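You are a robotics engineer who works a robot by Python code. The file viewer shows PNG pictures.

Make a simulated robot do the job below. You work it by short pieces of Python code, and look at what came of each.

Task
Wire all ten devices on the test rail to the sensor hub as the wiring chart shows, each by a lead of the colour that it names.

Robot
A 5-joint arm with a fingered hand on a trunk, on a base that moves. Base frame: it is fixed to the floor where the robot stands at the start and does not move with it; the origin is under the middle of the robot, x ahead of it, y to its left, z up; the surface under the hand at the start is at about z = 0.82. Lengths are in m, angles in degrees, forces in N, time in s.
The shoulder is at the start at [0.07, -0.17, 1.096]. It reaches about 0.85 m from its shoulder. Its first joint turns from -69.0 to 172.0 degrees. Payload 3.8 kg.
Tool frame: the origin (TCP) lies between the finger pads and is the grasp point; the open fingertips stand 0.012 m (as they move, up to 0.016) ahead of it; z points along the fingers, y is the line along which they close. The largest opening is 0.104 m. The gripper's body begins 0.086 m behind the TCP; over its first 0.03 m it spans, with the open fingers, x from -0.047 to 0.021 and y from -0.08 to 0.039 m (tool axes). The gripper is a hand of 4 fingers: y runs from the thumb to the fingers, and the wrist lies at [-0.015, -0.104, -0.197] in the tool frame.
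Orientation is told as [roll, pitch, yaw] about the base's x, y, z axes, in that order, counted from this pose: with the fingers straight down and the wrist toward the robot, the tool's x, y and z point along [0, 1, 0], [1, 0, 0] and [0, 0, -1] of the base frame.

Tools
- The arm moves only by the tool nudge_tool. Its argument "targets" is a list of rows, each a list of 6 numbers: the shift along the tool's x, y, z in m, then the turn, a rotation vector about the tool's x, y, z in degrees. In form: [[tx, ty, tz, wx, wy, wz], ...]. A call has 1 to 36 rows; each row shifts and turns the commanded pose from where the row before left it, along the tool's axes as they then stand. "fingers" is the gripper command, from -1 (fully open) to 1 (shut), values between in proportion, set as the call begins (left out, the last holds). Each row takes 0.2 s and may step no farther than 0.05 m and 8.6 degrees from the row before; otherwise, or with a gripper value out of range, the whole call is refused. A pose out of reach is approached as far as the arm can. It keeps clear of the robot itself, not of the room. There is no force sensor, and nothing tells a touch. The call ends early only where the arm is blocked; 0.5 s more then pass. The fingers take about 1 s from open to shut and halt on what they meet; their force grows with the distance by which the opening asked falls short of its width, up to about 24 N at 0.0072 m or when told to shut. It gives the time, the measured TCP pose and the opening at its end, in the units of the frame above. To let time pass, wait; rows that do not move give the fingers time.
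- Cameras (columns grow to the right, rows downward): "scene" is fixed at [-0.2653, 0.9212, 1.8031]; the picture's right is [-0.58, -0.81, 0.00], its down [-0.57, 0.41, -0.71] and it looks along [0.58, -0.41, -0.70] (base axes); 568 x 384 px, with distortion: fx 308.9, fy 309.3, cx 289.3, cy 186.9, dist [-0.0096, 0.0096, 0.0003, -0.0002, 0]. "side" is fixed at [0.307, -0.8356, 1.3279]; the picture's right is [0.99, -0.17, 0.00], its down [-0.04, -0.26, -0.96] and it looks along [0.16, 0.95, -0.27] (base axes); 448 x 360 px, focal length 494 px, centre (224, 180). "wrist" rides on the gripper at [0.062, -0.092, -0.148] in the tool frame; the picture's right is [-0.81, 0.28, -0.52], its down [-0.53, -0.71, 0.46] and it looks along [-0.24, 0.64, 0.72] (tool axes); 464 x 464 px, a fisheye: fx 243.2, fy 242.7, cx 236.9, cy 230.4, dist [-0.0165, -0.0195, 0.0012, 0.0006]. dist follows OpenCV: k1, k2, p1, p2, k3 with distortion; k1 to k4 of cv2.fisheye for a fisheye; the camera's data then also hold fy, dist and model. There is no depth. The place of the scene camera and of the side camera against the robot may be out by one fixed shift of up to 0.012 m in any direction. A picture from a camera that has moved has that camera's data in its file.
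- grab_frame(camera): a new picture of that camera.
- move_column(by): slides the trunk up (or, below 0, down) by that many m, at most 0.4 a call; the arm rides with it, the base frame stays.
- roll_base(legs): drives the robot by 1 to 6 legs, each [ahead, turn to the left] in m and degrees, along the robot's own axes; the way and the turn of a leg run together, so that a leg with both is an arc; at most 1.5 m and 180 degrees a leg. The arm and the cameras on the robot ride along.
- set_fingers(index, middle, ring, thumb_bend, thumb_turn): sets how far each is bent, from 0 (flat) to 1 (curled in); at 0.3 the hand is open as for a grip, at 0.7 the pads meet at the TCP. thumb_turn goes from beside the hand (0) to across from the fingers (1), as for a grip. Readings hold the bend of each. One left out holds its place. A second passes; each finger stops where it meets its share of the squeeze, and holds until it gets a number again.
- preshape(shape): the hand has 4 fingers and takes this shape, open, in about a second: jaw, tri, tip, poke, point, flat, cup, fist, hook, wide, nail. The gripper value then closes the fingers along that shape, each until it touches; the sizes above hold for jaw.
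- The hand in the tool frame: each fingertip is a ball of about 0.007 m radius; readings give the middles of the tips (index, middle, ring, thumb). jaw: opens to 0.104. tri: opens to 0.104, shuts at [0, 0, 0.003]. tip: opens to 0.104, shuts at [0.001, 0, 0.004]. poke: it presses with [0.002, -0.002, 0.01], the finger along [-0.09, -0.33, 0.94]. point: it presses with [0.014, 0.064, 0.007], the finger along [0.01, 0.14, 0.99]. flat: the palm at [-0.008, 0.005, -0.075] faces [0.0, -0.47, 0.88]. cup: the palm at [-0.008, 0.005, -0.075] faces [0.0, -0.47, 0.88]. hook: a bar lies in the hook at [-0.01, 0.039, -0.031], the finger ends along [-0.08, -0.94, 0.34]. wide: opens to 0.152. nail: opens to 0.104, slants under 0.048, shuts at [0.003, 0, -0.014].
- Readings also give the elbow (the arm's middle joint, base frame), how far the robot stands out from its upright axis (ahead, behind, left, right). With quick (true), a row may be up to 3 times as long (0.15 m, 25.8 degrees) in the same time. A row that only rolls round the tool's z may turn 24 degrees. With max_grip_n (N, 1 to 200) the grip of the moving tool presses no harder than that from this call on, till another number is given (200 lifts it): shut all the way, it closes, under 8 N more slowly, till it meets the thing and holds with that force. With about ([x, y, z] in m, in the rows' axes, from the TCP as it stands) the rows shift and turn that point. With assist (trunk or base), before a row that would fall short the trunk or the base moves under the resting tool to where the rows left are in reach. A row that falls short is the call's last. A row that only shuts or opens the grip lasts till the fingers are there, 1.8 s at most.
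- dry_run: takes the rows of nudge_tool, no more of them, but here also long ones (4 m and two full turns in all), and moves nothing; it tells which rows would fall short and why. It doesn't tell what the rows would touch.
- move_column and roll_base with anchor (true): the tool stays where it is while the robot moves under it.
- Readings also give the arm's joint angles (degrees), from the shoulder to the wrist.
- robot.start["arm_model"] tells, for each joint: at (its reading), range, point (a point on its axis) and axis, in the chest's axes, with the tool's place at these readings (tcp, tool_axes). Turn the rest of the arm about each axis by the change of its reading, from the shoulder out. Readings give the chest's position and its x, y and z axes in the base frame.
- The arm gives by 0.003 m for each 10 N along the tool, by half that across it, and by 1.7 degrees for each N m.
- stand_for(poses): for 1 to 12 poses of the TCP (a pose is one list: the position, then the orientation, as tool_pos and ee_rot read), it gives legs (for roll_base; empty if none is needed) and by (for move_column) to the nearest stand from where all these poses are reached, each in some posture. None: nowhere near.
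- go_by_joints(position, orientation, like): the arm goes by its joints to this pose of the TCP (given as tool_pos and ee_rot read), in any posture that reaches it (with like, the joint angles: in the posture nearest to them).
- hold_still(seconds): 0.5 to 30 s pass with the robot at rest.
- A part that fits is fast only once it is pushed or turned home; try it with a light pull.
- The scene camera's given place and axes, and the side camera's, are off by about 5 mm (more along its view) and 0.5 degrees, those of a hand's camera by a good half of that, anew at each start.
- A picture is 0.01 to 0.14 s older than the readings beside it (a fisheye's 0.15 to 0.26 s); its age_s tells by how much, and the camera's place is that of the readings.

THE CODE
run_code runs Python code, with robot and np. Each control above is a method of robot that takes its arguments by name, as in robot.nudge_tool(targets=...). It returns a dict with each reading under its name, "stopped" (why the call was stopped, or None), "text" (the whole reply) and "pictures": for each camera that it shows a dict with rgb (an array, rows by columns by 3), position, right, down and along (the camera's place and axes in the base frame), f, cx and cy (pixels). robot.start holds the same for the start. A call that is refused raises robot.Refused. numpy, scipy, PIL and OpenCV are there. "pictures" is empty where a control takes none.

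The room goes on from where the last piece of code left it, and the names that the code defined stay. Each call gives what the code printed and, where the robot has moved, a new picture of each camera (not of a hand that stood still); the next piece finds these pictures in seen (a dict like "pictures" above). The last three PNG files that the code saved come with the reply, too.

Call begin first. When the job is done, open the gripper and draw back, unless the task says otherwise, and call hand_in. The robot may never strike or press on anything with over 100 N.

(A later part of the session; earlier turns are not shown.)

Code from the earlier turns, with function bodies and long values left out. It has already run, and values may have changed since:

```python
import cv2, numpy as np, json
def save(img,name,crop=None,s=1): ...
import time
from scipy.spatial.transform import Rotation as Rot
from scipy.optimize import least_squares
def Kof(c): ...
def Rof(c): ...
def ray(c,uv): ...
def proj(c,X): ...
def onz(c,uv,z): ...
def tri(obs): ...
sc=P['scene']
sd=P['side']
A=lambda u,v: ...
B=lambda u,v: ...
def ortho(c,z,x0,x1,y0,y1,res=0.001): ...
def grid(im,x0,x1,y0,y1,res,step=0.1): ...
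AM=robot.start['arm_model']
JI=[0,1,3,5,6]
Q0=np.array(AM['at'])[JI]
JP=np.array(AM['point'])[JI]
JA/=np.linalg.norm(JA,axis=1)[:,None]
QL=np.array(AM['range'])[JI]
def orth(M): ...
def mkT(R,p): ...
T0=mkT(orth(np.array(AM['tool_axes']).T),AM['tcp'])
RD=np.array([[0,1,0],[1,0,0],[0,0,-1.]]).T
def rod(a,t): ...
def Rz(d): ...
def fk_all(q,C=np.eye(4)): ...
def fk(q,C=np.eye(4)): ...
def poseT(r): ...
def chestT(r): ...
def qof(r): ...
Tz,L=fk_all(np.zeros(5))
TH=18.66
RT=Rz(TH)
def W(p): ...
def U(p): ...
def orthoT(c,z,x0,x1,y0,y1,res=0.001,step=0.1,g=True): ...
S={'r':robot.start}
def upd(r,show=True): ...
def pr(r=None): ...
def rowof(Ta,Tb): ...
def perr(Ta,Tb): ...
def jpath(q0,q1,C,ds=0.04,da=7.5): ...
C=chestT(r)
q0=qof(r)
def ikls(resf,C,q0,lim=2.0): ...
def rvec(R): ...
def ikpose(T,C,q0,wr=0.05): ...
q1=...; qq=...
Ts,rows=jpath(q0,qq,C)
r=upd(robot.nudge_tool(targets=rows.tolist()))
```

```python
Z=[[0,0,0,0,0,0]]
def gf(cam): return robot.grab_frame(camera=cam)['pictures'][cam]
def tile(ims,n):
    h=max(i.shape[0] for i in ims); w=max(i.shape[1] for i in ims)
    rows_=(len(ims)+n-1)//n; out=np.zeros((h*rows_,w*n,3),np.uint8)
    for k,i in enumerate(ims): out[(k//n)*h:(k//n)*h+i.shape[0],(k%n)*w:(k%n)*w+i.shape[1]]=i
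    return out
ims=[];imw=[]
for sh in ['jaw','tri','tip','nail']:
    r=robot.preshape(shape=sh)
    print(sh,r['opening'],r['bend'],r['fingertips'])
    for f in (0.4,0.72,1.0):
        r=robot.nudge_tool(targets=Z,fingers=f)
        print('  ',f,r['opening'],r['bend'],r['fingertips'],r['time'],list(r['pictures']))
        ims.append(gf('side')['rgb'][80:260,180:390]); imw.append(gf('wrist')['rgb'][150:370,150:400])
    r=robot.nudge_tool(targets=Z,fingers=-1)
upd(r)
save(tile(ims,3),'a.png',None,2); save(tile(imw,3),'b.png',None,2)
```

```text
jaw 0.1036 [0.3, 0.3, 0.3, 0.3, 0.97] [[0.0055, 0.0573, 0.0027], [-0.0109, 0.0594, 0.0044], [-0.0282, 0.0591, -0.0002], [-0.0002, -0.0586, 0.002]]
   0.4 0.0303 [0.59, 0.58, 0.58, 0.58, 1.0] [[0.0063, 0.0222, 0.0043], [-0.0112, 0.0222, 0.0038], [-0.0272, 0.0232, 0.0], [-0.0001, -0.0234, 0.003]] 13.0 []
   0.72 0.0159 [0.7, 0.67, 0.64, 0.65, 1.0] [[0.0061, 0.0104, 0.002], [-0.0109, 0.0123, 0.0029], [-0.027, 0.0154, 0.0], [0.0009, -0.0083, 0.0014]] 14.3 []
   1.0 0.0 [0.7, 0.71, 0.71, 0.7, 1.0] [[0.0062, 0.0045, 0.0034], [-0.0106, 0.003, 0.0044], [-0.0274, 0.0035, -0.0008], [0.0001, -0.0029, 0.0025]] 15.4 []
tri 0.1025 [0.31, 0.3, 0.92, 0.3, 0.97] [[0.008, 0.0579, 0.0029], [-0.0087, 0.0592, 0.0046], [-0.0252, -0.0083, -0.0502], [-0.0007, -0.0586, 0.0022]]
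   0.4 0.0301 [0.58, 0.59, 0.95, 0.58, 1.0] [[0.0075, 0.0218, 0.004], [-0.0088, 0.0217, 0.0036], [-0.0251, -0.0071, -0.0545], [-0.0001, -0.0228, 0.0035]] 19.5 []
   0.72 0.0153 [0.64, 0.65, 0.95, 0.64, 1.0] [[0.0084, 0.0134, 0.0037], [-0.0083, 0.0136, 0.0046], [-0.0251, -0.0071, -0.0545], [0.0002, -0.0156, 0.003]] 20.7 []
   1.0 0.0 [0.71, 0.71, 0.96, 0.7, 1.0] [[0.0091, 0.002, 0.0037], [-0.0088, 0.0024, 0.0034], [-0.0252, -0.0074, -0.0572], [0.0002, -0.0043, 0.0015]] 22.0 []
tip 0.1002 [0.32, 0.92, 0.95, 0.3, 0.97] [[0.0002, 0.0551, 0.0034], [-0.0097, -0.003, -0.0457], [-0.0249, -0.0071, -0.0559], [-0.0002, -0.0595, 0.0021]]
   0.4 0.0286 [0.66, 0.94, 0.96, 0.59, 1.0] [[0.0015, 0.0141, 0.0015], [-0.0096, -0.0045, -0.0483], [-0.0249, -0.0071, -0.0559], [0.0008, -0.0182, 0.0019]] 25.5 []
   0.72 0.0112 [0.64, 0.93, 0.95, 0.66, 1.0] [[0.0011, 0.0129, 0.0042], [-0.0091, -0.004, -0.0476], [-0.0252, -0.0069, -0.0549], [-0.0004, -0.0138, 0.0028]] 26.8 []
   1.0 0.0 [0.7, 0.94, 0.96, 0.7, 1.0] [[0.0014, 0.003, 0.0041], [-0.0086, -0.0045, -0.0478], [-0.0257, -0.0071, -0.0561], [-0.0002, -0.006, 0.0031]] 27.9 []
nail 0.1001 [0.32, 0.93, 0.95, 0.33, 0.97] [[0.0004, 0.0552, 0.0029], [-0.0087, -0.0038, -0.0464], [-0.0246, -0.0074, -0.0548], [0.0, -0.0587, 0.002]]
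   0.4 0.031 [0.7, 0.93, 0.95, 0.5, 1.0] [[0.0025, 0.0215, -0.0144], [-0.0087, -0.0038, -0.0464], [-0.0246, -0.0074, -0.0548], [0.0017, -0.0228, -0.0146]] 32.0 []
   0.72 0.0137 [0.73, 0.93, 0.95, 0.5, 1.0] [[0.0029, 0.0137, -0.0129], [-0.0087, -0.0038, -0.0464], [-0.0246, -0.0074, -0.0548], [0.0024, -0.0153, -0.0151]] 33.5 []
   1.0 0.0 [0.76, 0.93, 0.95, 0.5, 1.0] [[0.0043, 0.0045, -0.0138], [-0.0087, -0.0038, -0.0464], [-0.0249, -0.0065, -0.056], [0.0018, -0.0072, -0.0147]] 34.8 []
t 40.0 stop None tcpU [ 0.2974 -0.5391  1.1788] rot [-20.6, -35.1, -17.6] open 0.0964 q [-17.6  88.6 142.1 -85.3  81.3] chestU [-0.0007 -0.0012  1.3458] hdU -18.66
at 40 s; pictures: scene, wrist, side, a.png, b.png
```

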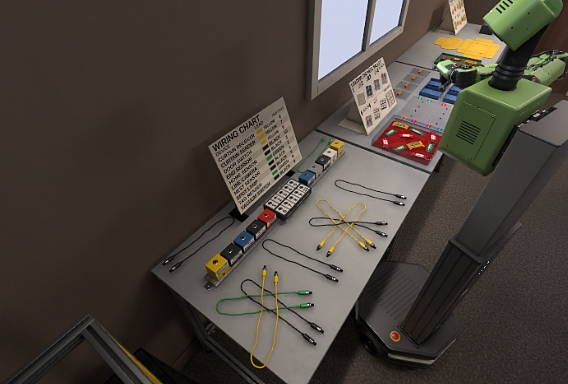

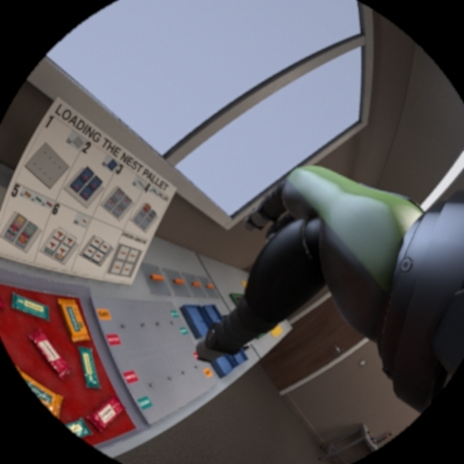

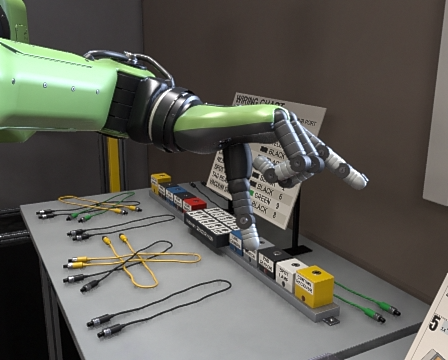

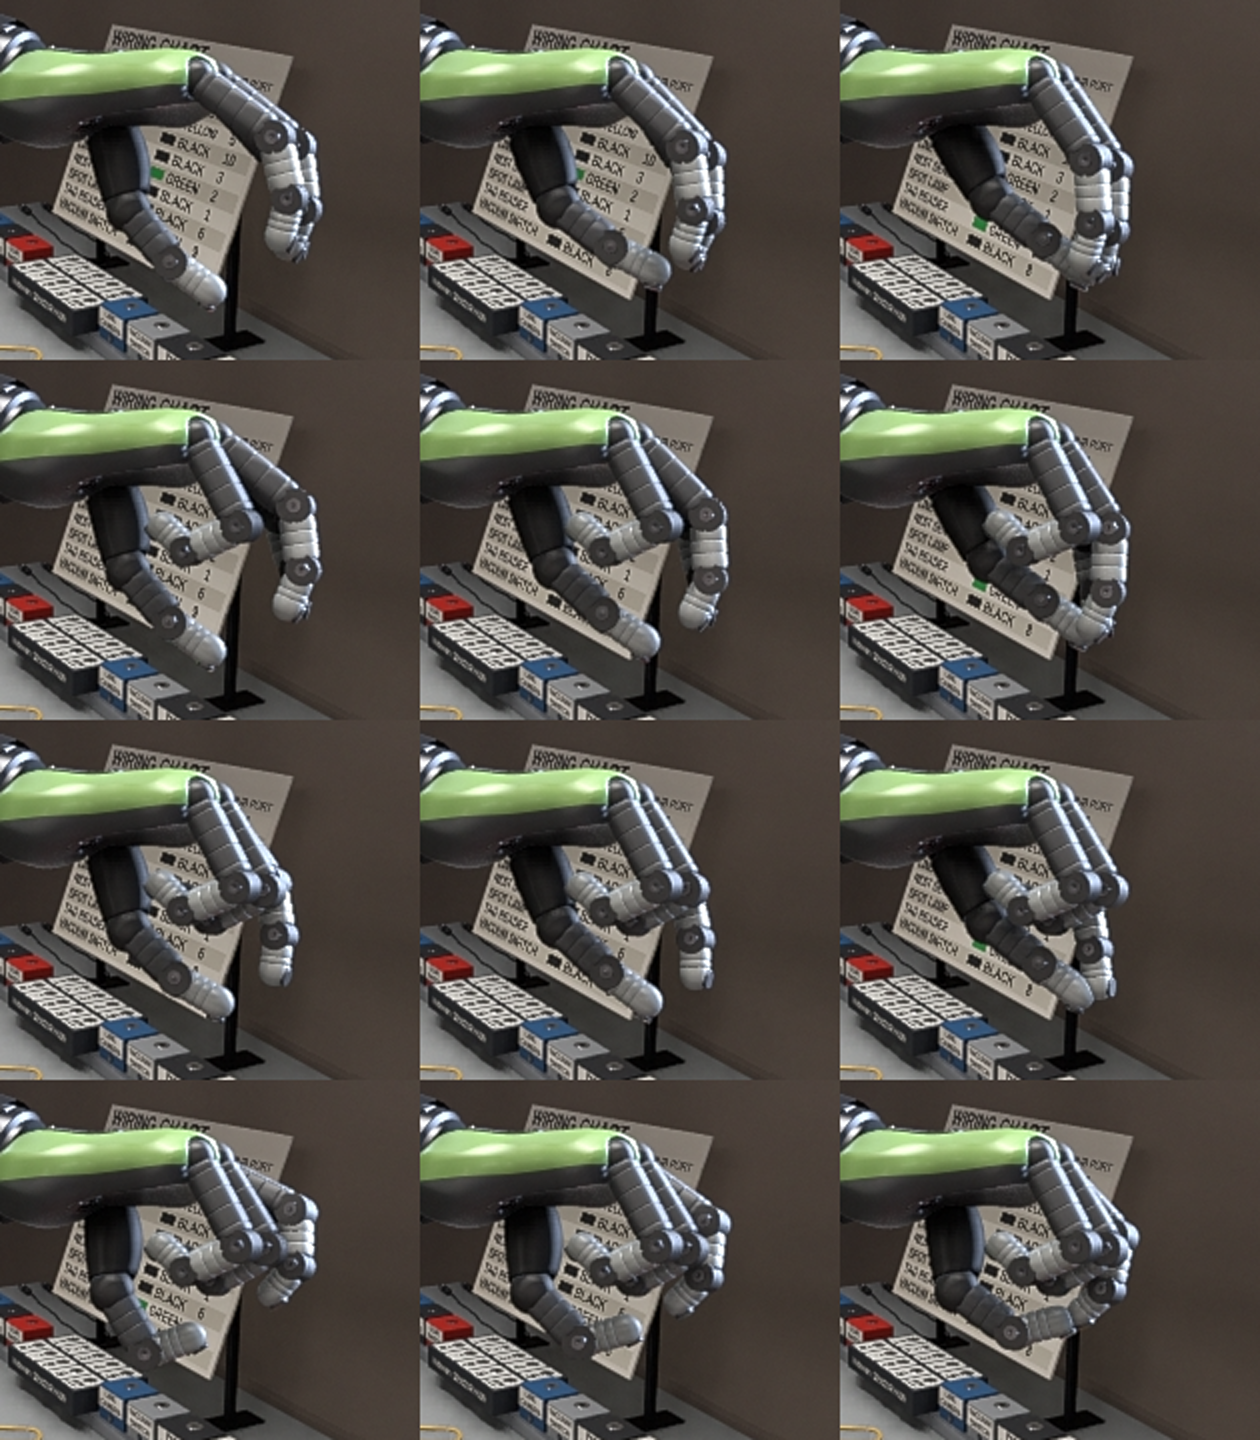

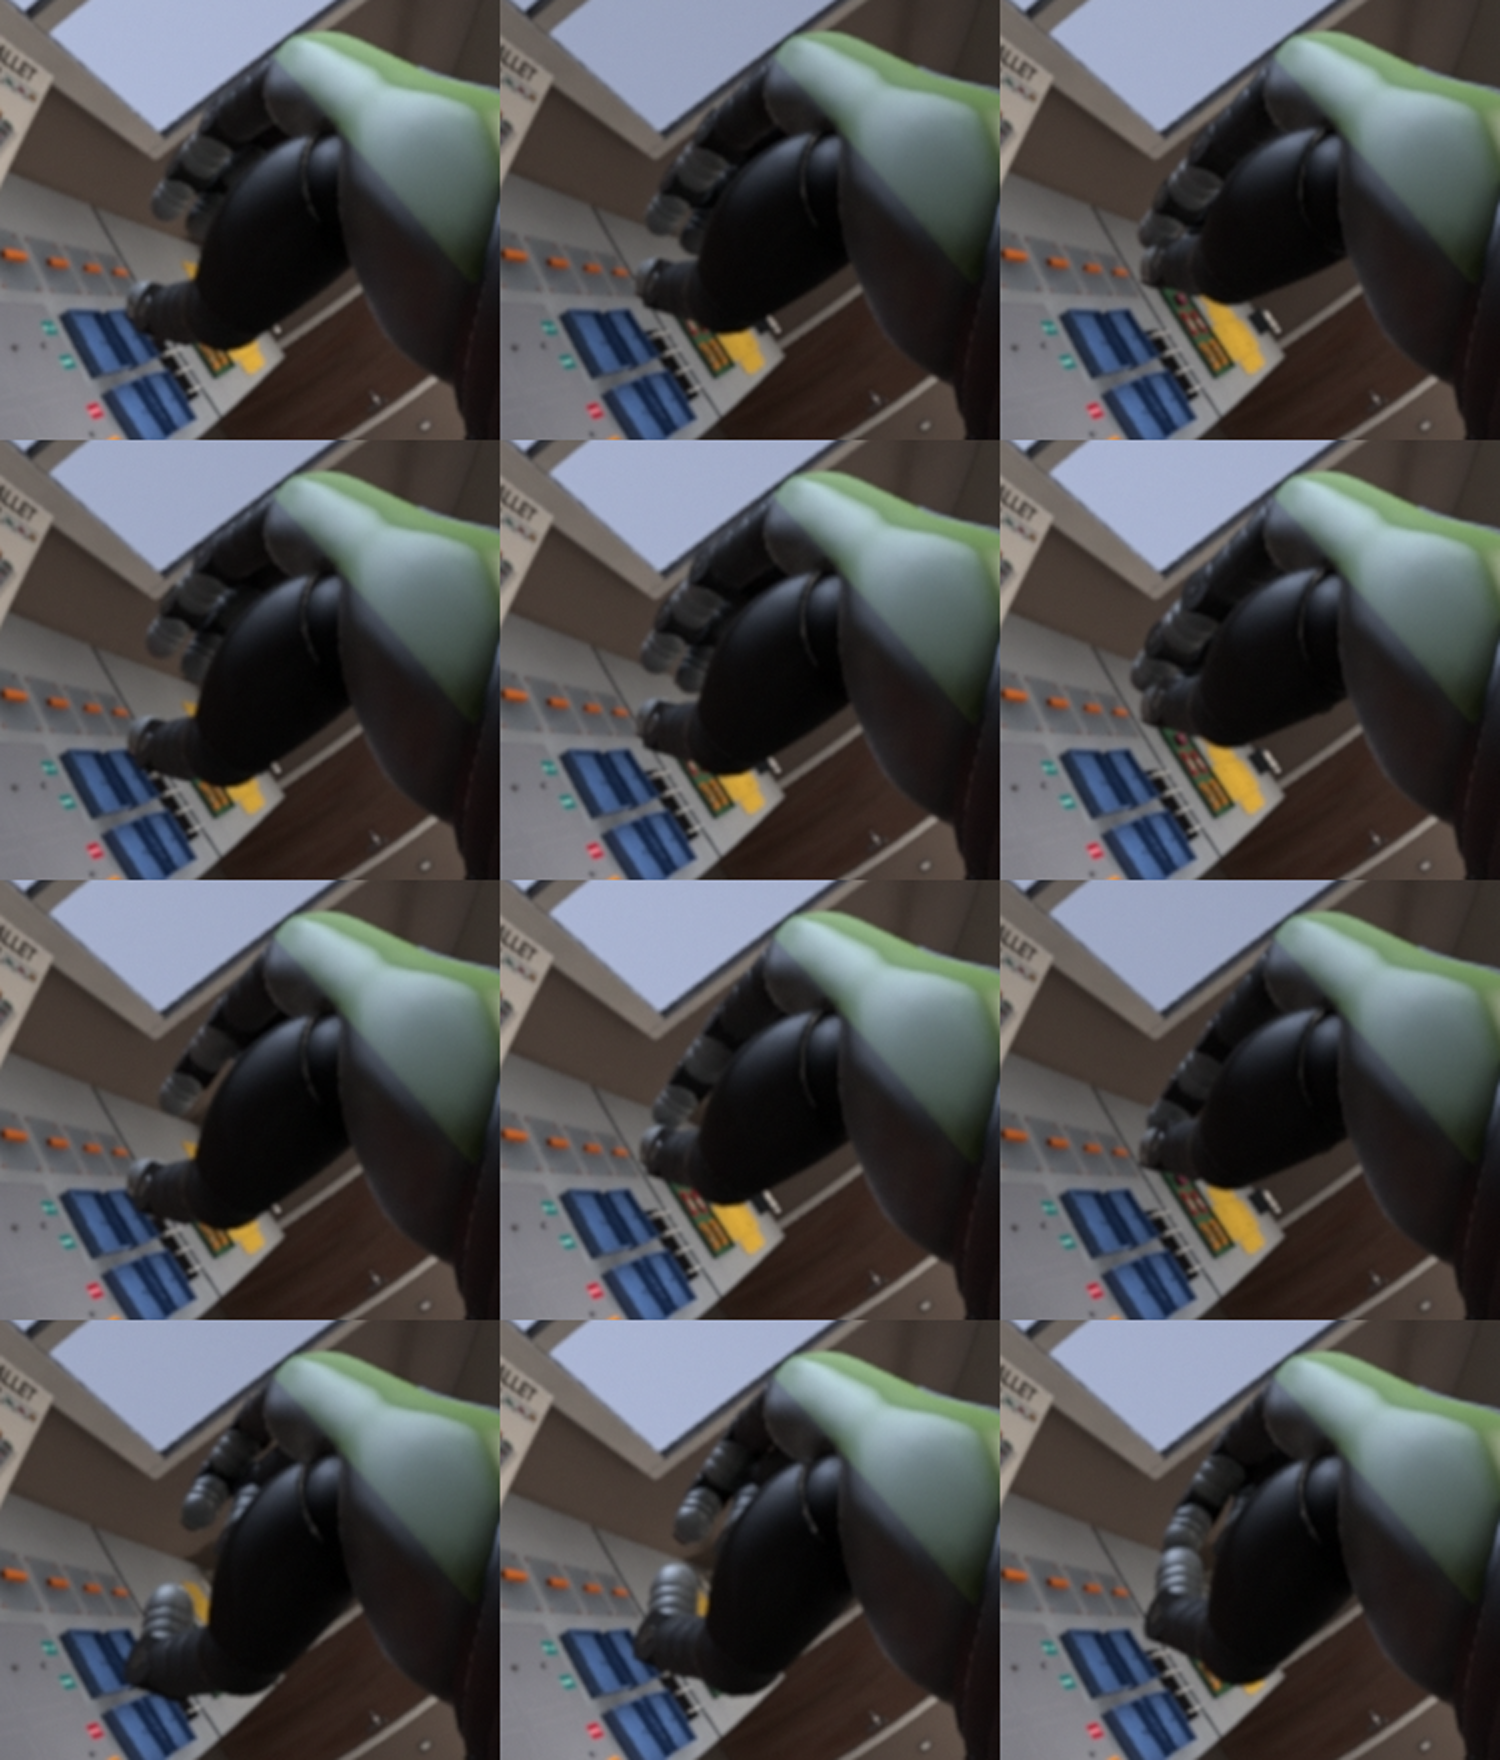

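```python
S['Tc']=Ts[-1].copy()
S['C']=C.copy()
def run_poses(Ts,show=False,**kw):
    # Ts: list of absolute commanded poses
    Tp=S['Tc']; rows=[]
    for T in Ts:
        rows.append([float(x) for x in rowof(Tp,T)]); Tp=T
    for i in range(0,len(rows),36):
        r=robot.nudge_tool(targets=rows[i:i+36],**kw); kw={}
        upd(r,False)
        S['Tc']=Ts[min(i+36,len(rows))-1].copy()
        if r['stopped']:
            print('STOPPED',r['stopped']); print(r['text'][:600]); S['Tc']=poseT(r); break
    if show: pr(); print('  err',perr(S['Tc'],poseT(r)))
    return r
def goq(q1,show=True,**kw):
    q0,_=ikpose(S['Tc'],S['C'],qof(S['r']))
    Ts,_=jpath(q0,np.array(q1,float),S['C'])
    return run_poses(Ts[1:],show,**kw)
robot.preshape(shape='tri'); robot.nudge_tool(targets=Z,fingers=0.72)
ims=[]
for q5 in (30,-20,-70):
    goq([-15,85,135,-80,q5]); c=gf('side'); im=c['rgb'].copy(); T=poseT(S['r'])
    for p,col in (((0,0,0),(255,0,0)),((0.062,-0.092,-0.148),(0,255,255)),((-0.015,-0.104,-0.197),(255,255,0))):
        uv=proj(c,(T@np.r_[p,1])[:3]); cv2.circle(im,tuple(int(x) for x in uv),2,col,-1)
    ims.append(im[0:300,0:448])
save(tile(ims,2),'a.png',None,2)
```

```text
t 47.4 stop None tcpU [ 0.284  -0.5936  1.1819] rot [-62.3, -9.9, 10.8] open 0.0152 q [-15.2  85.1 135.2 -80.2  30.2] chestU [-0.0009 -0.0013  1.3462] hdU -18.66
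  err [-0.3117  0.018   1.2949  0.1066  0.0525 -0.0525]
t 49.2 stop None tcpU [ 0.2774 -0.6068  1.2107] rot [-92.8, 28.9, 19.3] open 0.0152 q [-17.1  88.4 135.2 -80.2 -16.5] chestU [-0.0009 -0.0008  1.3445] hdU -18.66
  err [-0.9787  0.348   1.3228 -0.5121  0.0978  0.0863]
t 51.2 stop None tcpU [ 0.2938 -0.6052  1.2393] rot [-144.5, 64.4, -7.7] open 0.0152 q [-16.2  86.7 135.  -79.9 -68.2] chestU [ 0.0004 -0.0004  1.3459] hdU -18.66
  err [-0.6931 -0.2435  1.9437 -0.1116  0.1823 -0.0812]
at 51 s; pictures: scene, wrist, side, a.png
```

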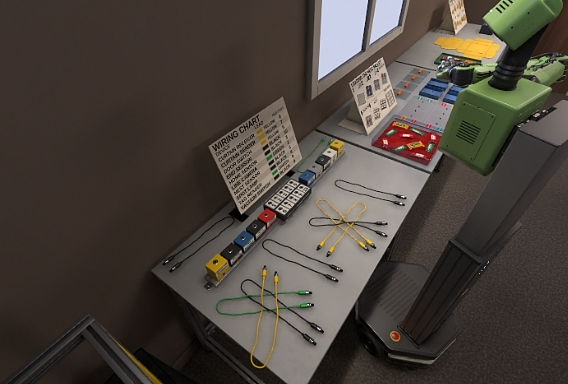

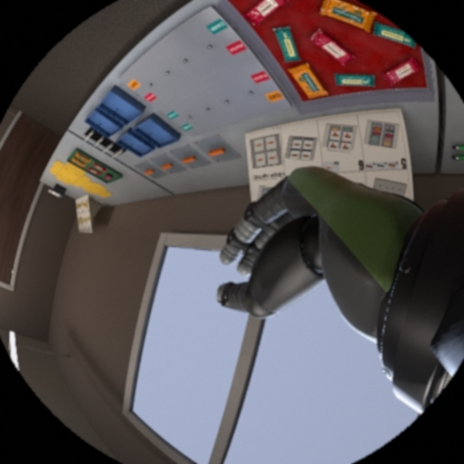

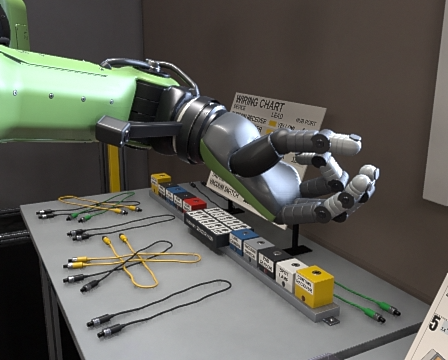

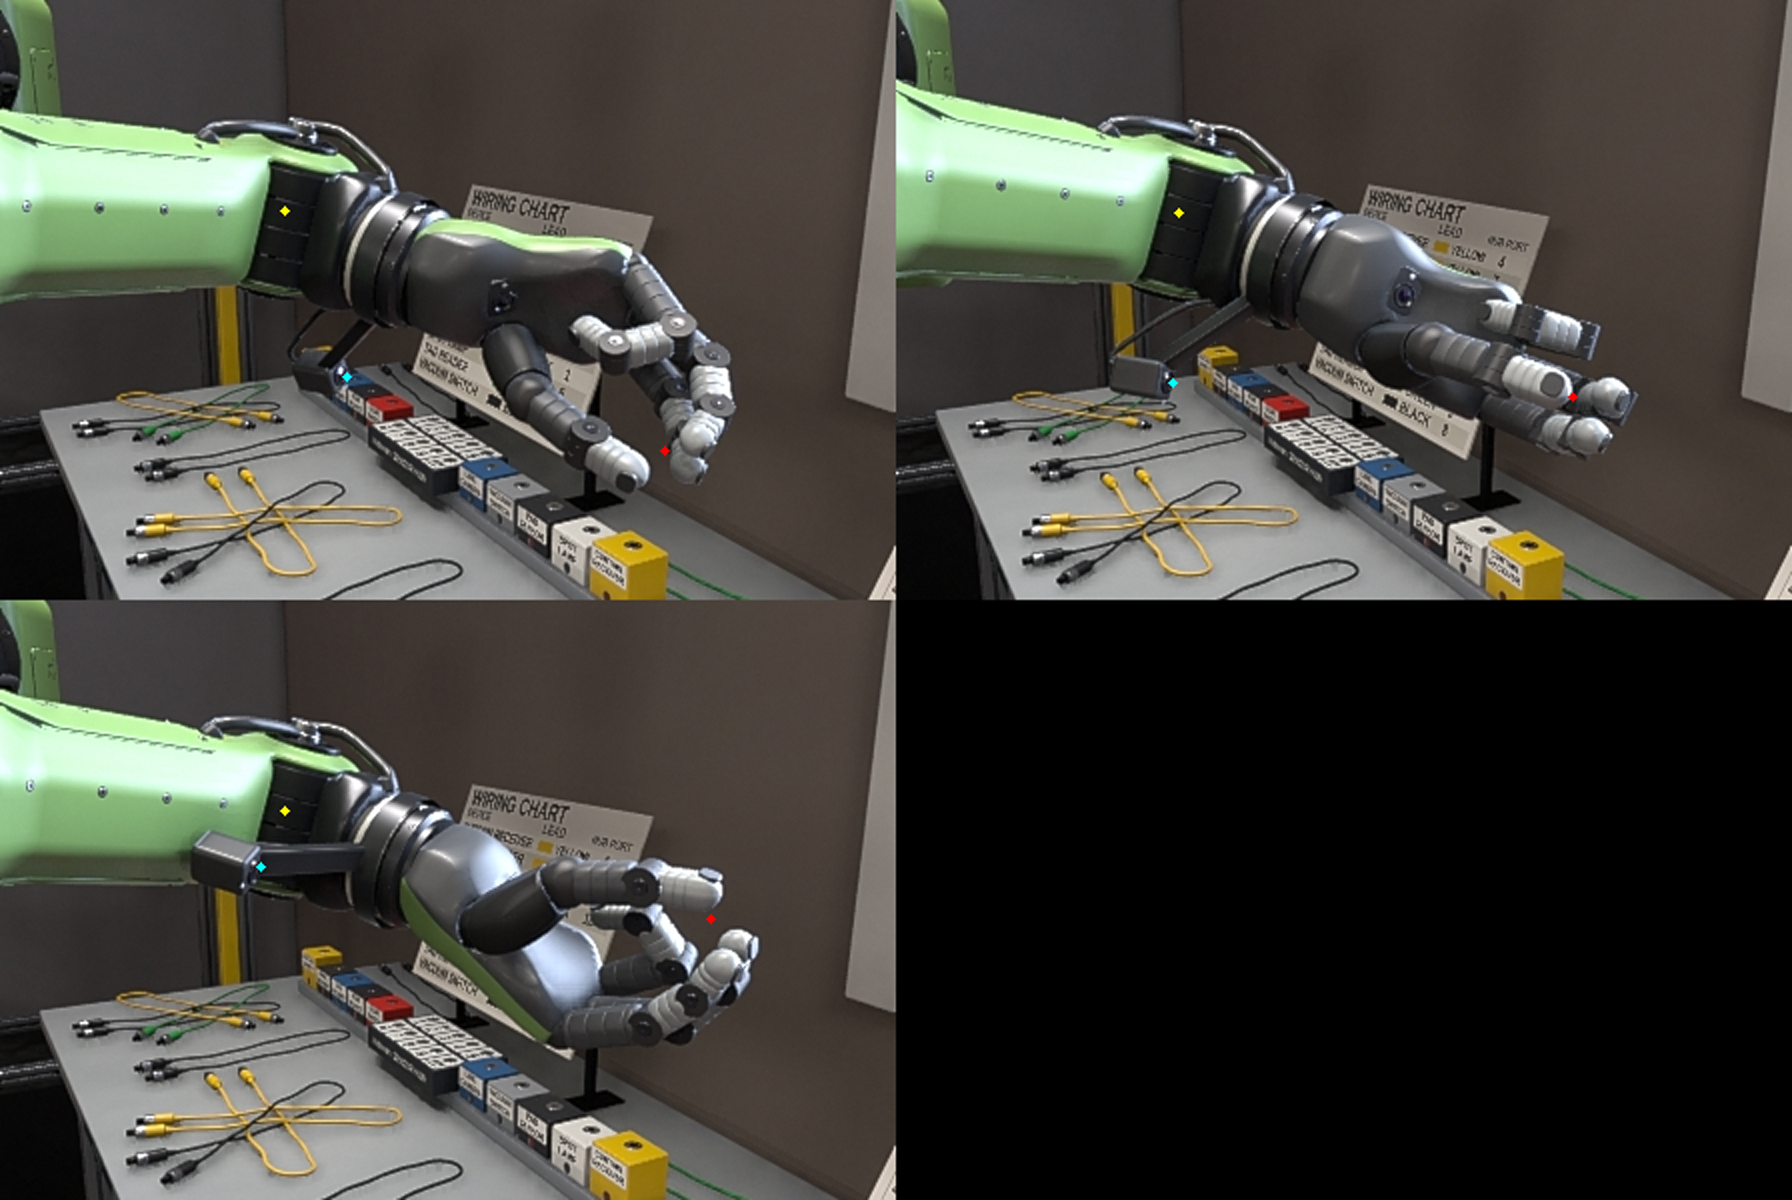

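```python
def hp(q,uv,x):
    T=fk(np.array(q,float),S['C']); Ti=np.linalg.inv(T)
    o=(Ti@np.r_[sd['position'],1])[:3]; d=Ti[:3,:3]@ray(sd,uv)
    return o+d*(x-o[0])/d[0]
qa=[-15,85,135,-80,30]; qc=[-15,85,135,-80,-70]
for n,uv,x in [('thtip',(632,472),0),('thIP',(590,441),-0.007),('thMP',(527,385),0),('thB',(510,335),0),('mtip',(698,437),-0.009),('mPIP',(712,355),-0.017),('mDIP',(716,402),-0.016),('rPIP',(680,324),-0.034),('rDIP',(613,344),-0.033),('rMCP',(632,265),-0.03),('cam',(320,372),0.065)]:
    print(n,hp(qa,np.array(uv)/2,x))
for n,uv,x in [('thtip',(705,888),0),('thIP',(642,886),0.007),('thMP',(556,890),0.0),('thB',(480,930),0.005),('itip',(722,965),0.008),('iDIP',(692,1000),0.015),('iPIP',(643,1025),0.016),('iMCP',(558,1030),0.012),('cam',(222,862),0.068),('palm',(430,945),0.01),('palm',(470,830),-0.03)]:
    print(n,hp(qc,(np.array(uv)-[0,600])/2,x))
```

```text
thtip [ 0.     -0.0174  0.003 ]
thIP [-0.007 -0.029 -0.013]
thMP [ 0.     -0.0358 -0.0571]
thB [ 0.     -0.029  -0.0891]
mtip [-0.009   0.0122  0.0029]
mPIP [-0.017   0.0384 -0.0296]
mDIP [-0.016   0.0251 -0.006 ]
rPIP [-0.034   0.0232 -0.0369]
rDIP [-0.033  -0.0085 -0.0375]
rMCP [-0.03    0.0272 -0.0826]
cam [ 0.065  -0.1033 -0.1614]
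thtip [ 0.     -0.0154  0.0028]
thIP [ 0.007  -0.0252 -0.018 ]
thMP [ 0.     -0.0312 -0.0598]
thB [ 0.005  -0.0245 -0.1021]
itip [0.008  0.0144 0.0007]
iDIP [ 0.015   0.0236 -0.0135]
iPIP [ 0.016   0.0304 -0.0383]
iMCP [ 0.012   0.0278 -0.0818]
cam [ 0.068  -0.1033 -0.1599]
palm [ 0.01   -0.0255 -0.1284]
palm [-0.03   -0.0621 -0.1088]
at 51 s; pictures: none, as the robot has not moved
```

```python
G=mkT(RT.T,[0,0,0])
_poseT,_chestT=poseT,chestT
def poseT(r): return G@mkT(Rot.from_euler('xyz',r['ee_rot'],degrees=True).as_matrix()@RD,r['tool_pos'])
def chestT(r): return G@mkT(orth(np.array(r['chest axes']).T),r['chest position'])
S['Tc']=G@S['Tc']; S['C']=G@S['C']
def camU(c):
    c=dict(c)
    for k in ('position','right','down','along'): c[k]=U(c[k])
    return c
def pr(r=None):
    r=r or S['r']; C=chestT(r)
    print('t',r['time'],'stop',r['stopped'],'tcp',poseT(r)[:3,3],'open',r['opening'],'q',qof(r),'chest',C[:3,3],'hd %.2f'%(np.degrees(np.arctan2(C[1,0],C[0,0]))))
def gf(cam):
    r=robot.grab_frame(camera=cam); c=camU(r['pictures'][cam]); c['name']=cam
    c['T']=poseT(r) if 'tool_pos' in r else poseT(S['r'])
    return c
def orthoT(c,z,x0,x1,y0,y1,res=0.001,step=0.1,g=True):
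    xs=x1-res*np.arange(int(round((x1-x0)/res))); ys=y1-res*np.arange(int(round((y1-y0)/res)))
    X,Y=np.meshgrid(xs,ys,indexing='ij'); uv=proj(c,np.c_[X.ravel(),Y.ravel(),np.full(X.size,z)]).reshape(len(xs),len(ys),2).astype(np.float32)
    im=cv2.remap(c['rgb'],uv[...,0],uv[...,1],cv2.INTER_CUBIC)
    return grid(im,x0,x1,y0,y1,res,step) if g else im
def chain(pts,n=3):
    pts=np.array(pts,float); out=[pts[0]]
    for a,b in zip(pts[:-1],pts[1:]):
        for k in range(1,n+1): out.append(a+(b-a)*k/n)
    return np.array(out)
FING=np.vstack([chain([(0,-0.018,0.003,0.007),(0,-0.029,-0.016,0.008),(0,-0.035,-0.058,0.011),(0,-0.028,-0.095,0.014)]),
 chain([(0.008,0.016,0.003,0.007),(0.008,0.026,-0.011,0.008),(0.007,0.035,-0.036,0.008),(0.005,0.028,-0.082,0.01)]),
 chain([(-0.009,0.016,0.003,0.007),(-0.009,0.026,-0.008,0.008),(-0.010,0.038,-0.032,0.008),(-0.012,0.028,-0.082,0.01)]),
 chain([(-0.025,-0.007,-0.055,0.007),(-0.026,-0.008,-0.038,0.008),(-0.027,0.023,-0.037,0.008),(-0.030,0.027,-0.083,0.01)],2)])
BODY=np.vstack([chain([(0.004,0.02,-0.086,0.015),(-0.003,-0.04,-0.125,0.024)]),chain([(-0.032,0.02,-0.086,0.015),(-0.025,-0.04,-0.125,0.024)]),
 chain([(-0.015,-0.060,-0.138,0.036),(-0.015,-0.104,-0.197,0.045)]),
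 chain([(0.02,-0.075,-0.155,0.01),(0.066,-0.103,-0.161,0.02)])])
def armS(L):
    sh=(L[0]@np.r_[JP[1],1])[:3]; el=(L[1]@np.r_[JP[2],1])[:3]; wr=(L[2]@np.r_[JP[3],1])[:3]
    return chain([np.r_[sh,0.07],np.r_[el,0.065],np.r_[wr,0.048]],7)
def tfS(T,Sp): return np.c_[Sp[:,:3]@T[:3,:3].T+T[:3,3],Sp[:,3]]
def box(u0,u1,v0,v1,z0,z1): return (np.array([u0+u1,v0+v1,z0+z1])/2,np.array([u1-u0,v1-v0,z1-z0])/2,np.eye(3))
ZT=0.82
ENV={'table':box(0.135,0.79,-2.5,0.785,0.76,ZT),'wall':box(0.795,1.5,-3,3,0,3),'win':box(0.75,1.0,-1.5,-0.22,1.05,2.5),
 'rail':box(0.555,0.625,-0.25,0.70,0.8,0.882),'hub':box(0.53,0.645,0.12,0.34,0.8,0.882),'yL':box(0.555,0.625,0.60,0.675,0.8,0.895),'yR':box(0.555,0.625,-0.235,-0.16,0.8,0.895),
 'chart':(np.array([0.7135,0.22,1.037]),np.array([0.006,0.218,0.153]),rod((0,1,0),np.radians(20.9))),
 'posts':box(0.665,0.76,0.03,0.43,0.8,0.9),'board':box(0.48,0.75,-0.85,-0.40,0.8,1.13),'tray':box(0.15,0.5,-1.0,-0.34,0.8,0.88),'guard':box(-0.2,0.8,0.98,2,0,1.5)}
def sdist(Sp,skip=(),name=False):
    best=np.full(len(Sp),9.); nm=None; mn=9
    for k,(c,h,R) in ENV.items():
        if k in skip: continue
        p=np.abs((Sp[:,:3]-c)@R)-h
        d=np.linalg.norm(np.maximum(p,0),axis=1)+np.minimum(p.max(1),0)-Sp[:,3]
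        if name and d.min()<mn: mn=d.min(); nm=k
        best=np.minimum(best,d)
    return (mn,nm) if name else best
def selfd(Sp,C):
    p=(Sp[:,:3]-C[:3,3])@C[:3,:3]; out=np.full(len(Sp),9.)
    for c,h,_ in (box(-0.24,0.11,-0.11,0.11,-0.2,0.07),box(-0.1,0.15,-0.1,0.1,0.07,0.40),box(-0.25,-0.08,-0.09,0.09,-1.3,0.1)):
        e=np.abs(p-c)-h; out=np.minimum(out,np.linalg.norm(np.maximum(e,0),axis=1)+np.minimum(e.max(1),0)-Sp[:,3])
    return out
def clear(q,C):
    T,L=fk_all(q,C); a=armS(L); b=tfS(T,BODY); f=tfS(T,FING)
    return dict(f=sdist(f,name=True),b=sdist(b,name=True),a=sdist(a,name=True),s=selfd(np.vstack([a[6:],b,f]),C).min())
def minclear(q,C):
    c=clear(q,C); return min(c['f'][0],c['b'][0],c['a'][0],c['s'])
def mkC(u,v,h,z): return mkT(Rz(h),[u,v,z])
def basepose(r=None):
    C=chestT(r or S['r']); return np.array([C[0,3],C[1,3],np.degrees(np.arctan2(C[1,0],C[0,0])),C[2,3]])
LEGS=np.array([[0.18,0.74],[0.18,-0.26],[0.18,-0.36],[0.2,1.02],[-0.2,1.02]])
def basefree(u,v): return min(np.linalg.norm(LEGS-[u,v],axis=1).min()-0.37,-0.01-u)
def wrap(a): return (a+180)%360-180
def resync(r):
    upd(r,False); S['C']=chestT(r); S['Tc']=poseT(r)
def checkpath(q0,q1,C,n=25):
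    return min(minclear(q0+(q1-q0)*t,C) for t in np.linspace(0,1,n))
QC=np.array([20,10,125,-70,0.])
print(clear(QC,S['C']),fk(QC,S['C']),checkpath(qof(S['r']),QC,S['C']))
goq(QC)
r=robot.grab_frame(camera='wrist'); print(r.keys()); print(r['text'])
```

```text
{'f': (np.float64(0.011930236738510697), 'board'), 'b': (np.float64(0.09950315563776711), 'board'), 'a': (np.float64(0.10565988079529717), 'tray'), 's': np.float64(0.08407526900911537)} [[ 0.3712  0.7653  0.5258  0.5024]
 [ 0.9141 -0.2017 -0.3518 -0.3989]
 [-0.1632  0.6112 -0.7744  1.1619]
 [ 0.      0.      0.      1.    ]] 0.002507738585504771
t 55.8 stop None tcp [ 0.5015 -0.3984  1.1639] open 0.0152 q [ 20.2  10.  125.2 -70.7   0.1] chest [ 0.0003 -0.0009  1.3459] hd -18.66
  err [-0.9053  0.5197  2.0013  0.3002  0.2082 -0.1154]
dict_keys(['stopped', 'text', 'taken', 'pictures'])
taken
at 56 s; pictures: scene, wrist, side
```

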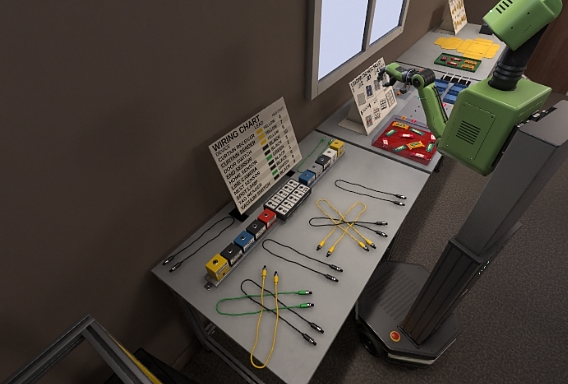

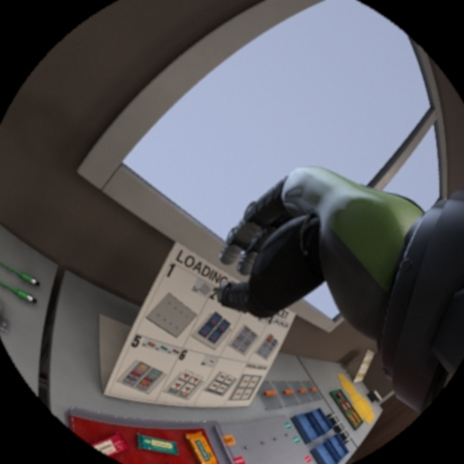

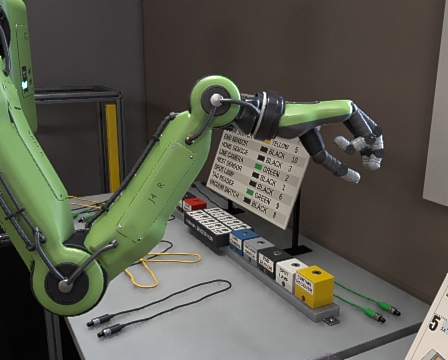

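```python
def gf(cam):
    r=robot.grab_frame(camera=cam); c=camU(r['pictures'][cam]); c['name']=cam; c['T']=poseT(S['r']); return c
def simlegs(b,legs,ds=0.03,da=4):
    u,v,h=b[:3]; out=[]
    for d,t in legs:
        n=int(max(1,np.ceil(max(abs(d)/ds,abs(t)/da))))
        for k in range(n):
            hm=np.radians(h+t/n/2); u+=d/n*np.cos(hm); v+=d/n*np.sin(hm); h+=t/n; out.append((u,v,h))
    return np.array(out)
def legcheck(legs,q=None,b=None):
    b=basepose() if b is None else b; q=qof(S['r']) if q is None else q
    p=simlegs(b,legs)
    return min(minclear(q,mkC(*x,b[3])) for x in p),min(basefree(x[0],x[1]) for x in p),p[-1]
def roll(legs,need=0.04,**kw):
    c,f,e=legcheck(legs)
    print('legs',np.round(legs,3).tolist(),'clear %.3f free %.3f'%(c,f),'end',e)
    if need is not None: assert c>need,'arm sweep too close'
    r=robot.roll_base(legs=[[float(a),float(b)] for a,b in legs],**kw); resync(r); pr()
    if r['stopped']: print(r['text'][:400])
    return r
r=roll([[-0.25,0]],need=0.0)
print(r['text'])
```

```text
legs [[-0.25, 0.0]] clear 0.023 free -0.032 end [ -0.2365   0.079  -18.66  ]
t 58.0 stop None tcp [ 0.2637 -0.3181  1.1645] open 0.0152 q [ 19.9  10.1 125.2 -70.    0. ] chest [-0.238   0.081   1.3456] hd -18.53
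time: 58.0
tool_pos: [0.3516, -0.217, 1.1645]
ee_rot: [-12.0, -37.7, 4.2]
opening: 0.0152
shape: tri
bend: [0.65, 0.64, 0.95, 0.64, 1.0]
fingertips: [[0.0089, 0.0138, 0.003], [-0.0085, 0.0143, 0.0041], [-0.0256, -0.007, -0.0554], [-0.0009, -0.0155, 0.0023]]
joint angles: [19.9, 10.1, 0.0, 125.2, 0.0, -70.0, 0.0]
elbow: [-0.0399, -0.2283, 1.0433]
trunk travel left (down, up): [-0.798, 0.142]
robot x, y, heading: [-0.2508, -0.0023, 0.0]
stands out: [0.63, 0.272, 0.309, 0.309]
chest position: [-0.2514, 0.0006, 1.3456]
chest axes: [[1.0, 0.0022, 0.0009], [-0.0022, 1.0, 0.0001], [-0.0009, -0.0001, 1.0]]
at 58 s; pictures: scene, wrist, side
```

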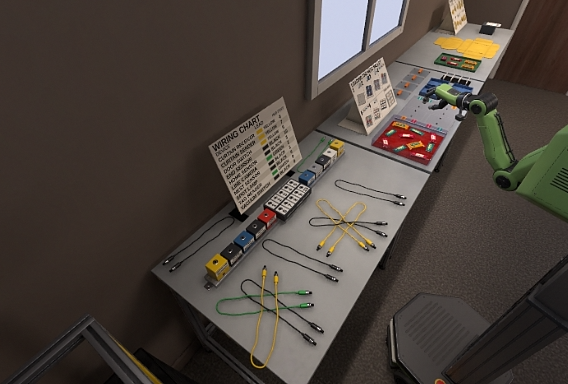

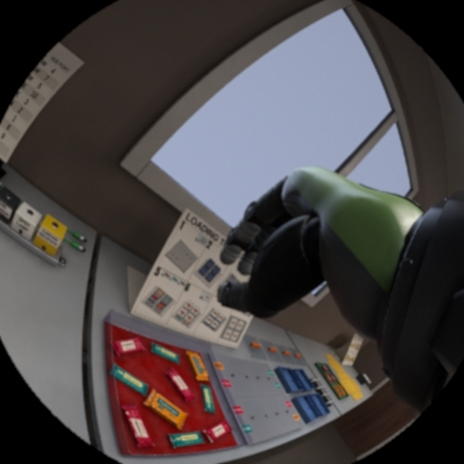

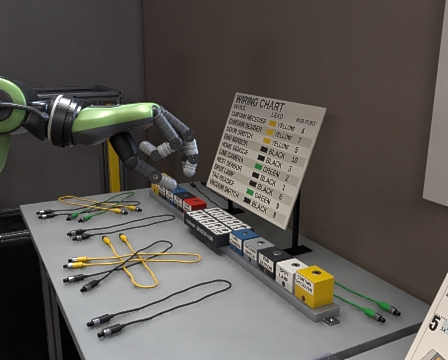

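```python
scU=camU(seen['scene']); sdU=camU(seen['side'])
print(onz(scU,(383,266),0),onz(scU,(203,347),0))
save(scU['rgb'],'a.png',(150,190,460,384),4)
w=camU(seen['wrist']); Tw=poseT(S['r'])
CAM=np.linalg.inv(Tw)@mkT(Rof(w),w['position']); print(CAM)
r=roll([[0,78.5],[0.25,0],[0,-25]])
```

```text
[ 0.1813 -0.292   0.    ] [0.7726 0.7538 0.    ]
[[-0.8103 -0.5321 -0.2455  0.0637]
 [ 0.2733 -0.7137  0.6449 -0.0935]
 [-0.5184  0.4555  0.7237 -0.147 ]
 [ 0.      0.      0.      1.    ]]
legs [[0.0, 78.5], [0.25, 0.0], [0.0, -25.0]] clear 0.084 free 0.103 end [-0.1129  0.2974 34.966 ]
t 64.6 stop None tcp [0.5092 0.4543 1.1639] open 0.0152 q [ 19.8  10.  125.2 -70.    0. ] chest [-0.1114  0.2933  1.3463] hd 34.32
at 65 s; pictures: scene, wrist, side, a.png
```

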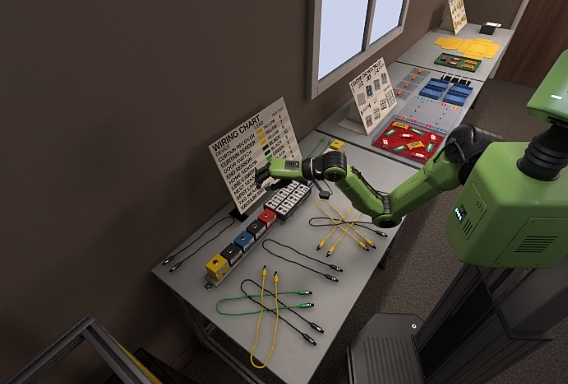

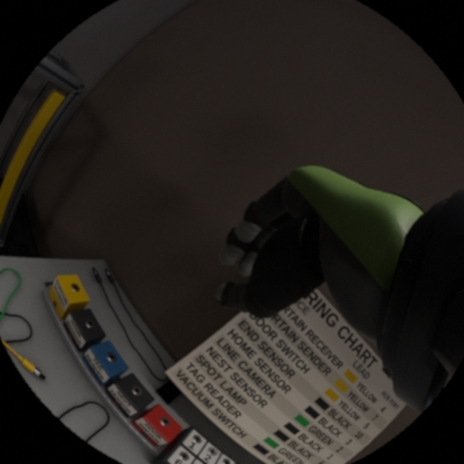

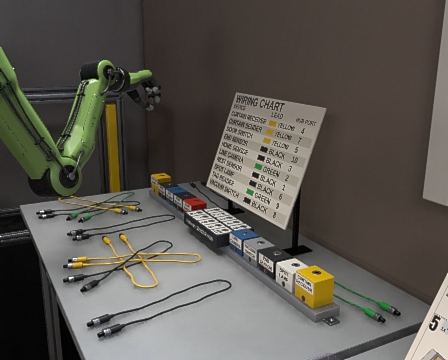

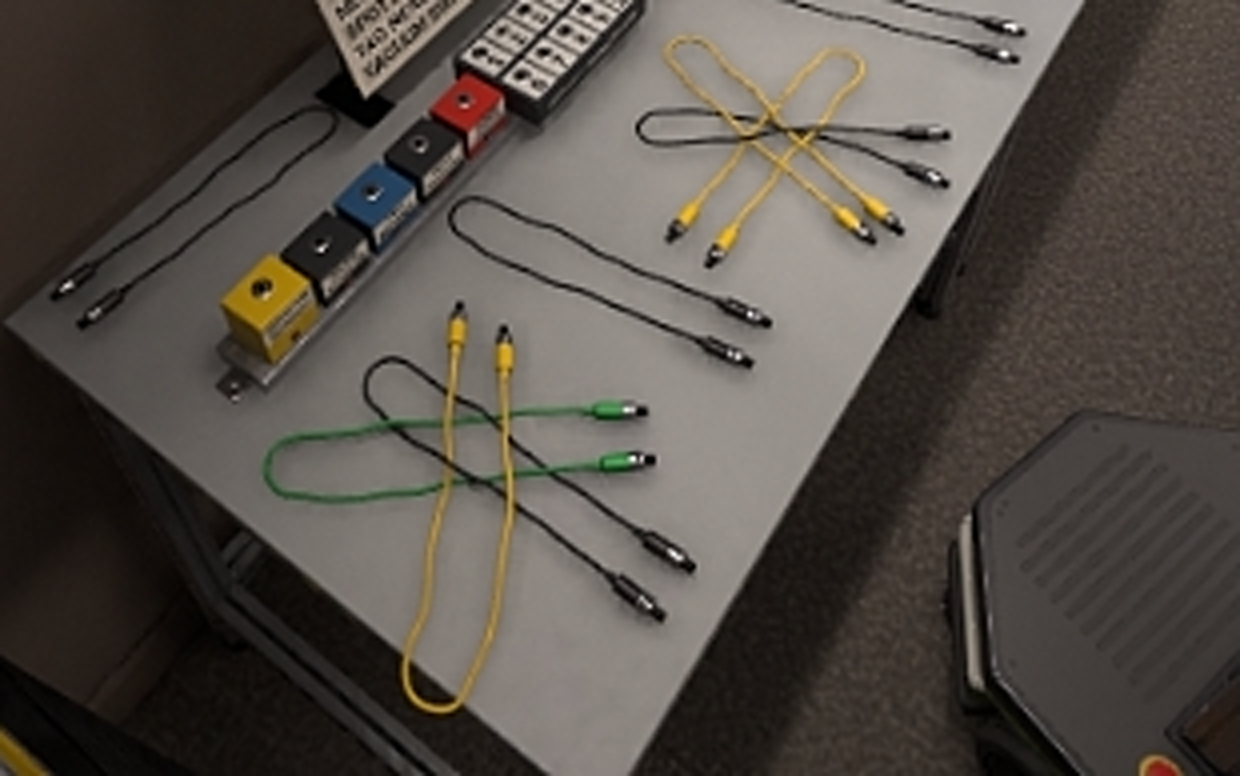

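```python
w=gf('wrist'); print(np.linalg.inv(w['T'])@mkT(Rof(w),w['position']))
w0=camU(robot.start['pictures']['wrist']); CAM=np.linalg.inv(poseT(robot.start))@mkT(Rof(w0),w0['position']); print(CAM)
WI={k:w[k] for k in ('f','fy','cx','cy','dist','model')}
def camat(T,M=None):
    X=T@(CAM if M is None else M); c=dict(WI); c.update(position=X[:3,3],right=X[:3,0],down=X[:3,1],along=X[:3,2]); return c
def pen(q,C,mf=0.03,mb=0.04,ma=0.04,ms=0.04,TL=None):
    T,L=TL or fk_all(q,C); a=armS(L); b=tfS(T,BODY); f=tfS(T,FING)
    al=np.vstack([f,b,a]); d=sdist(al); nf=len(f); nb=len(b)
    return np.r_[max(0,mf-d[:nf].min()),max(0,mb-d[nf:nf+nb].min()),max(0,ma-d[nf+nb:].min()),max(0,ms-selfd(np.vstack([a[6:],b,f]),C).min())]
rng=np.random.default_rng(0)
def planview(tgt,campos,px=(160,240),C=None,n=6,wp=1.0,wd=0.4):
    C=S['C'] if C is None else C; tgt=np.array(tgt,float); campos=np.array(campos,float)
    dc=ray(camat(np.eye(4)),px)
    qn=qof(S['r'])
    def res(T,q):
        p=(T@CAM)[:3,3]; d=tgt-p; d/=np.linalg.norm(d)
        return np.r_[(p-campos)*wp,(T[:3,:3]@dc-d)*wd,pen(q,C)*20,(q-qn)*1e-4]*100
    best=None
    for k in range(n):
        q0=qn if k==0 else np.array([rng.uniform(0,80),rng.uniform(-10,60),rng.uniform(30,120),rng.uniform(-90,30),rng.uniform(-120,120)])
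        q,c=ikls(res,C,q0,5)
        if best is None or c<best[1]: best=(q,c)
    q=best[0]; T=fk(q,C)
    print('view q',q.round(0),'cost %.1f'%best[1],'cam',(T@CAM)[:3,3],'px',proj(camat(T),tgt).round(0),'clr %.3f'%minclear(q,C))
    return q
def sgoq(q1,need=0.02,show=False,**kw):
    q1=np.array(q1,float); q0=qof(S['r']); C=S['C']
    need=min(need,minclear(q0,C)-0.003,minclear(q1,C)-0.003)
    if checkpath(q0,q1,C)>need: return goq(q1,show,**kw)
    best=None
    for k in range(150):
        qm=np.clip((q0+q1)/2+rng.normal(0,1,5)*[15,12,20,25,20]*(0.4+k/100),QL[:,0]+4,QL[:,1]-4)
        L=np.abs(qm-q0).sum()+np.abs(qm-q1).sum()
        if best is not None and L>best[0]: continue
        if checkpath(q0,qm,C,12)>need and checkpath(qm,q1,C,12)>need: best=(L,qm)
    assert best is not None,'no path'
    goq(best[1],False,**kw); return goq(q1,show)
def bright(im,g=0.75):
    return (255*(im/255.)**g).clip(0,255).astype(np.uint8)
def pinview(c,tgt,span,size=500,up=(0,0,1)):
    tgt=np.array(tgt,float); z=tgt-c['position']; D=np.linalg.norm(z); z/=D
    x=np.cross(z,up); x/=np.linalg.norm(x); y=np.cross(z,x); f=size*D/span
    a=(np.arange(size)-size/2)/f; X,Y=np.meshgrid(a,a)
    Pts=c['position']+z+X.reshape(-1,1)*x+Y.reshape(-1,1)*y
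    uv=proj(c,Pts).reshape(size,size,2).astype(np.float32)
    im=cv2.remap(c['rgb'],uv[...,0],uv[...,1],cv2.INTER_LANCZOS4)
    return dict(rgb=im,position=c['position'],right=x,down=y,along=z,f=f,cx=size/2,cy=size/2)
VW=[]
t0=time.time()
for tgt,cp in [((0.57,0.50,0.86),(0.33,0.45,1.02)),((0.70,0.22,1.03),(0.38,0.2,1.12)),((0.59,0.23,0.88),(0.46,0.20,1.08)),((0.57,-0.06,0.86),(0.33,-0.06,1.02))]:
    q=planview(tgt,cp); sgoq(q); VW.append(gf('wrist'))
print(time.time()-t0)
save(tile([bright(v['rgb']) for v in VW],2),'a.png',None,2)
```

```text
[[-0.8093 -0.534  -0.2446  0.0634]
 [ 0.275  -0.7124  0.6456 -0.0947]
 [-0.519   0.4553  0.7234 -0.1477]
 [ 0.      0.      0.      1.    ]]
[[-0.8099 -0.534  -0.2428  0.0606]
 [ 0.277  -0.713   0.6441 -0.0925]
 [-0.517   0.4544  0.7254 -0.1483]
 [ 0.      0.      0.      1.    ]]
view q [ 11.   7. 102. -53. -30.] cost 9.6 cam [0.3495 0.4162 1.0262] px [165. 250.] clr 0.062
view q [ -1.  51. 125. -63. -41.] cost 0.6 cam [0.3838 0.197  1.1276] px [161. 243.] clr 0.148
view q [  11.   19.  100.  -86. -140.] cost 9.8 cam [0.4378 0.233  1.0803] px [169. 237.] clr 0.030
view q [-45.  71. 103. -40. -70.] cost 8.1 cam [ 0.3587 -0.0399  1.0269] px [161. 249.] clr 0.049
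18.5604305267334
at 75 s; pictures: scene, wrist, side, a.png
```

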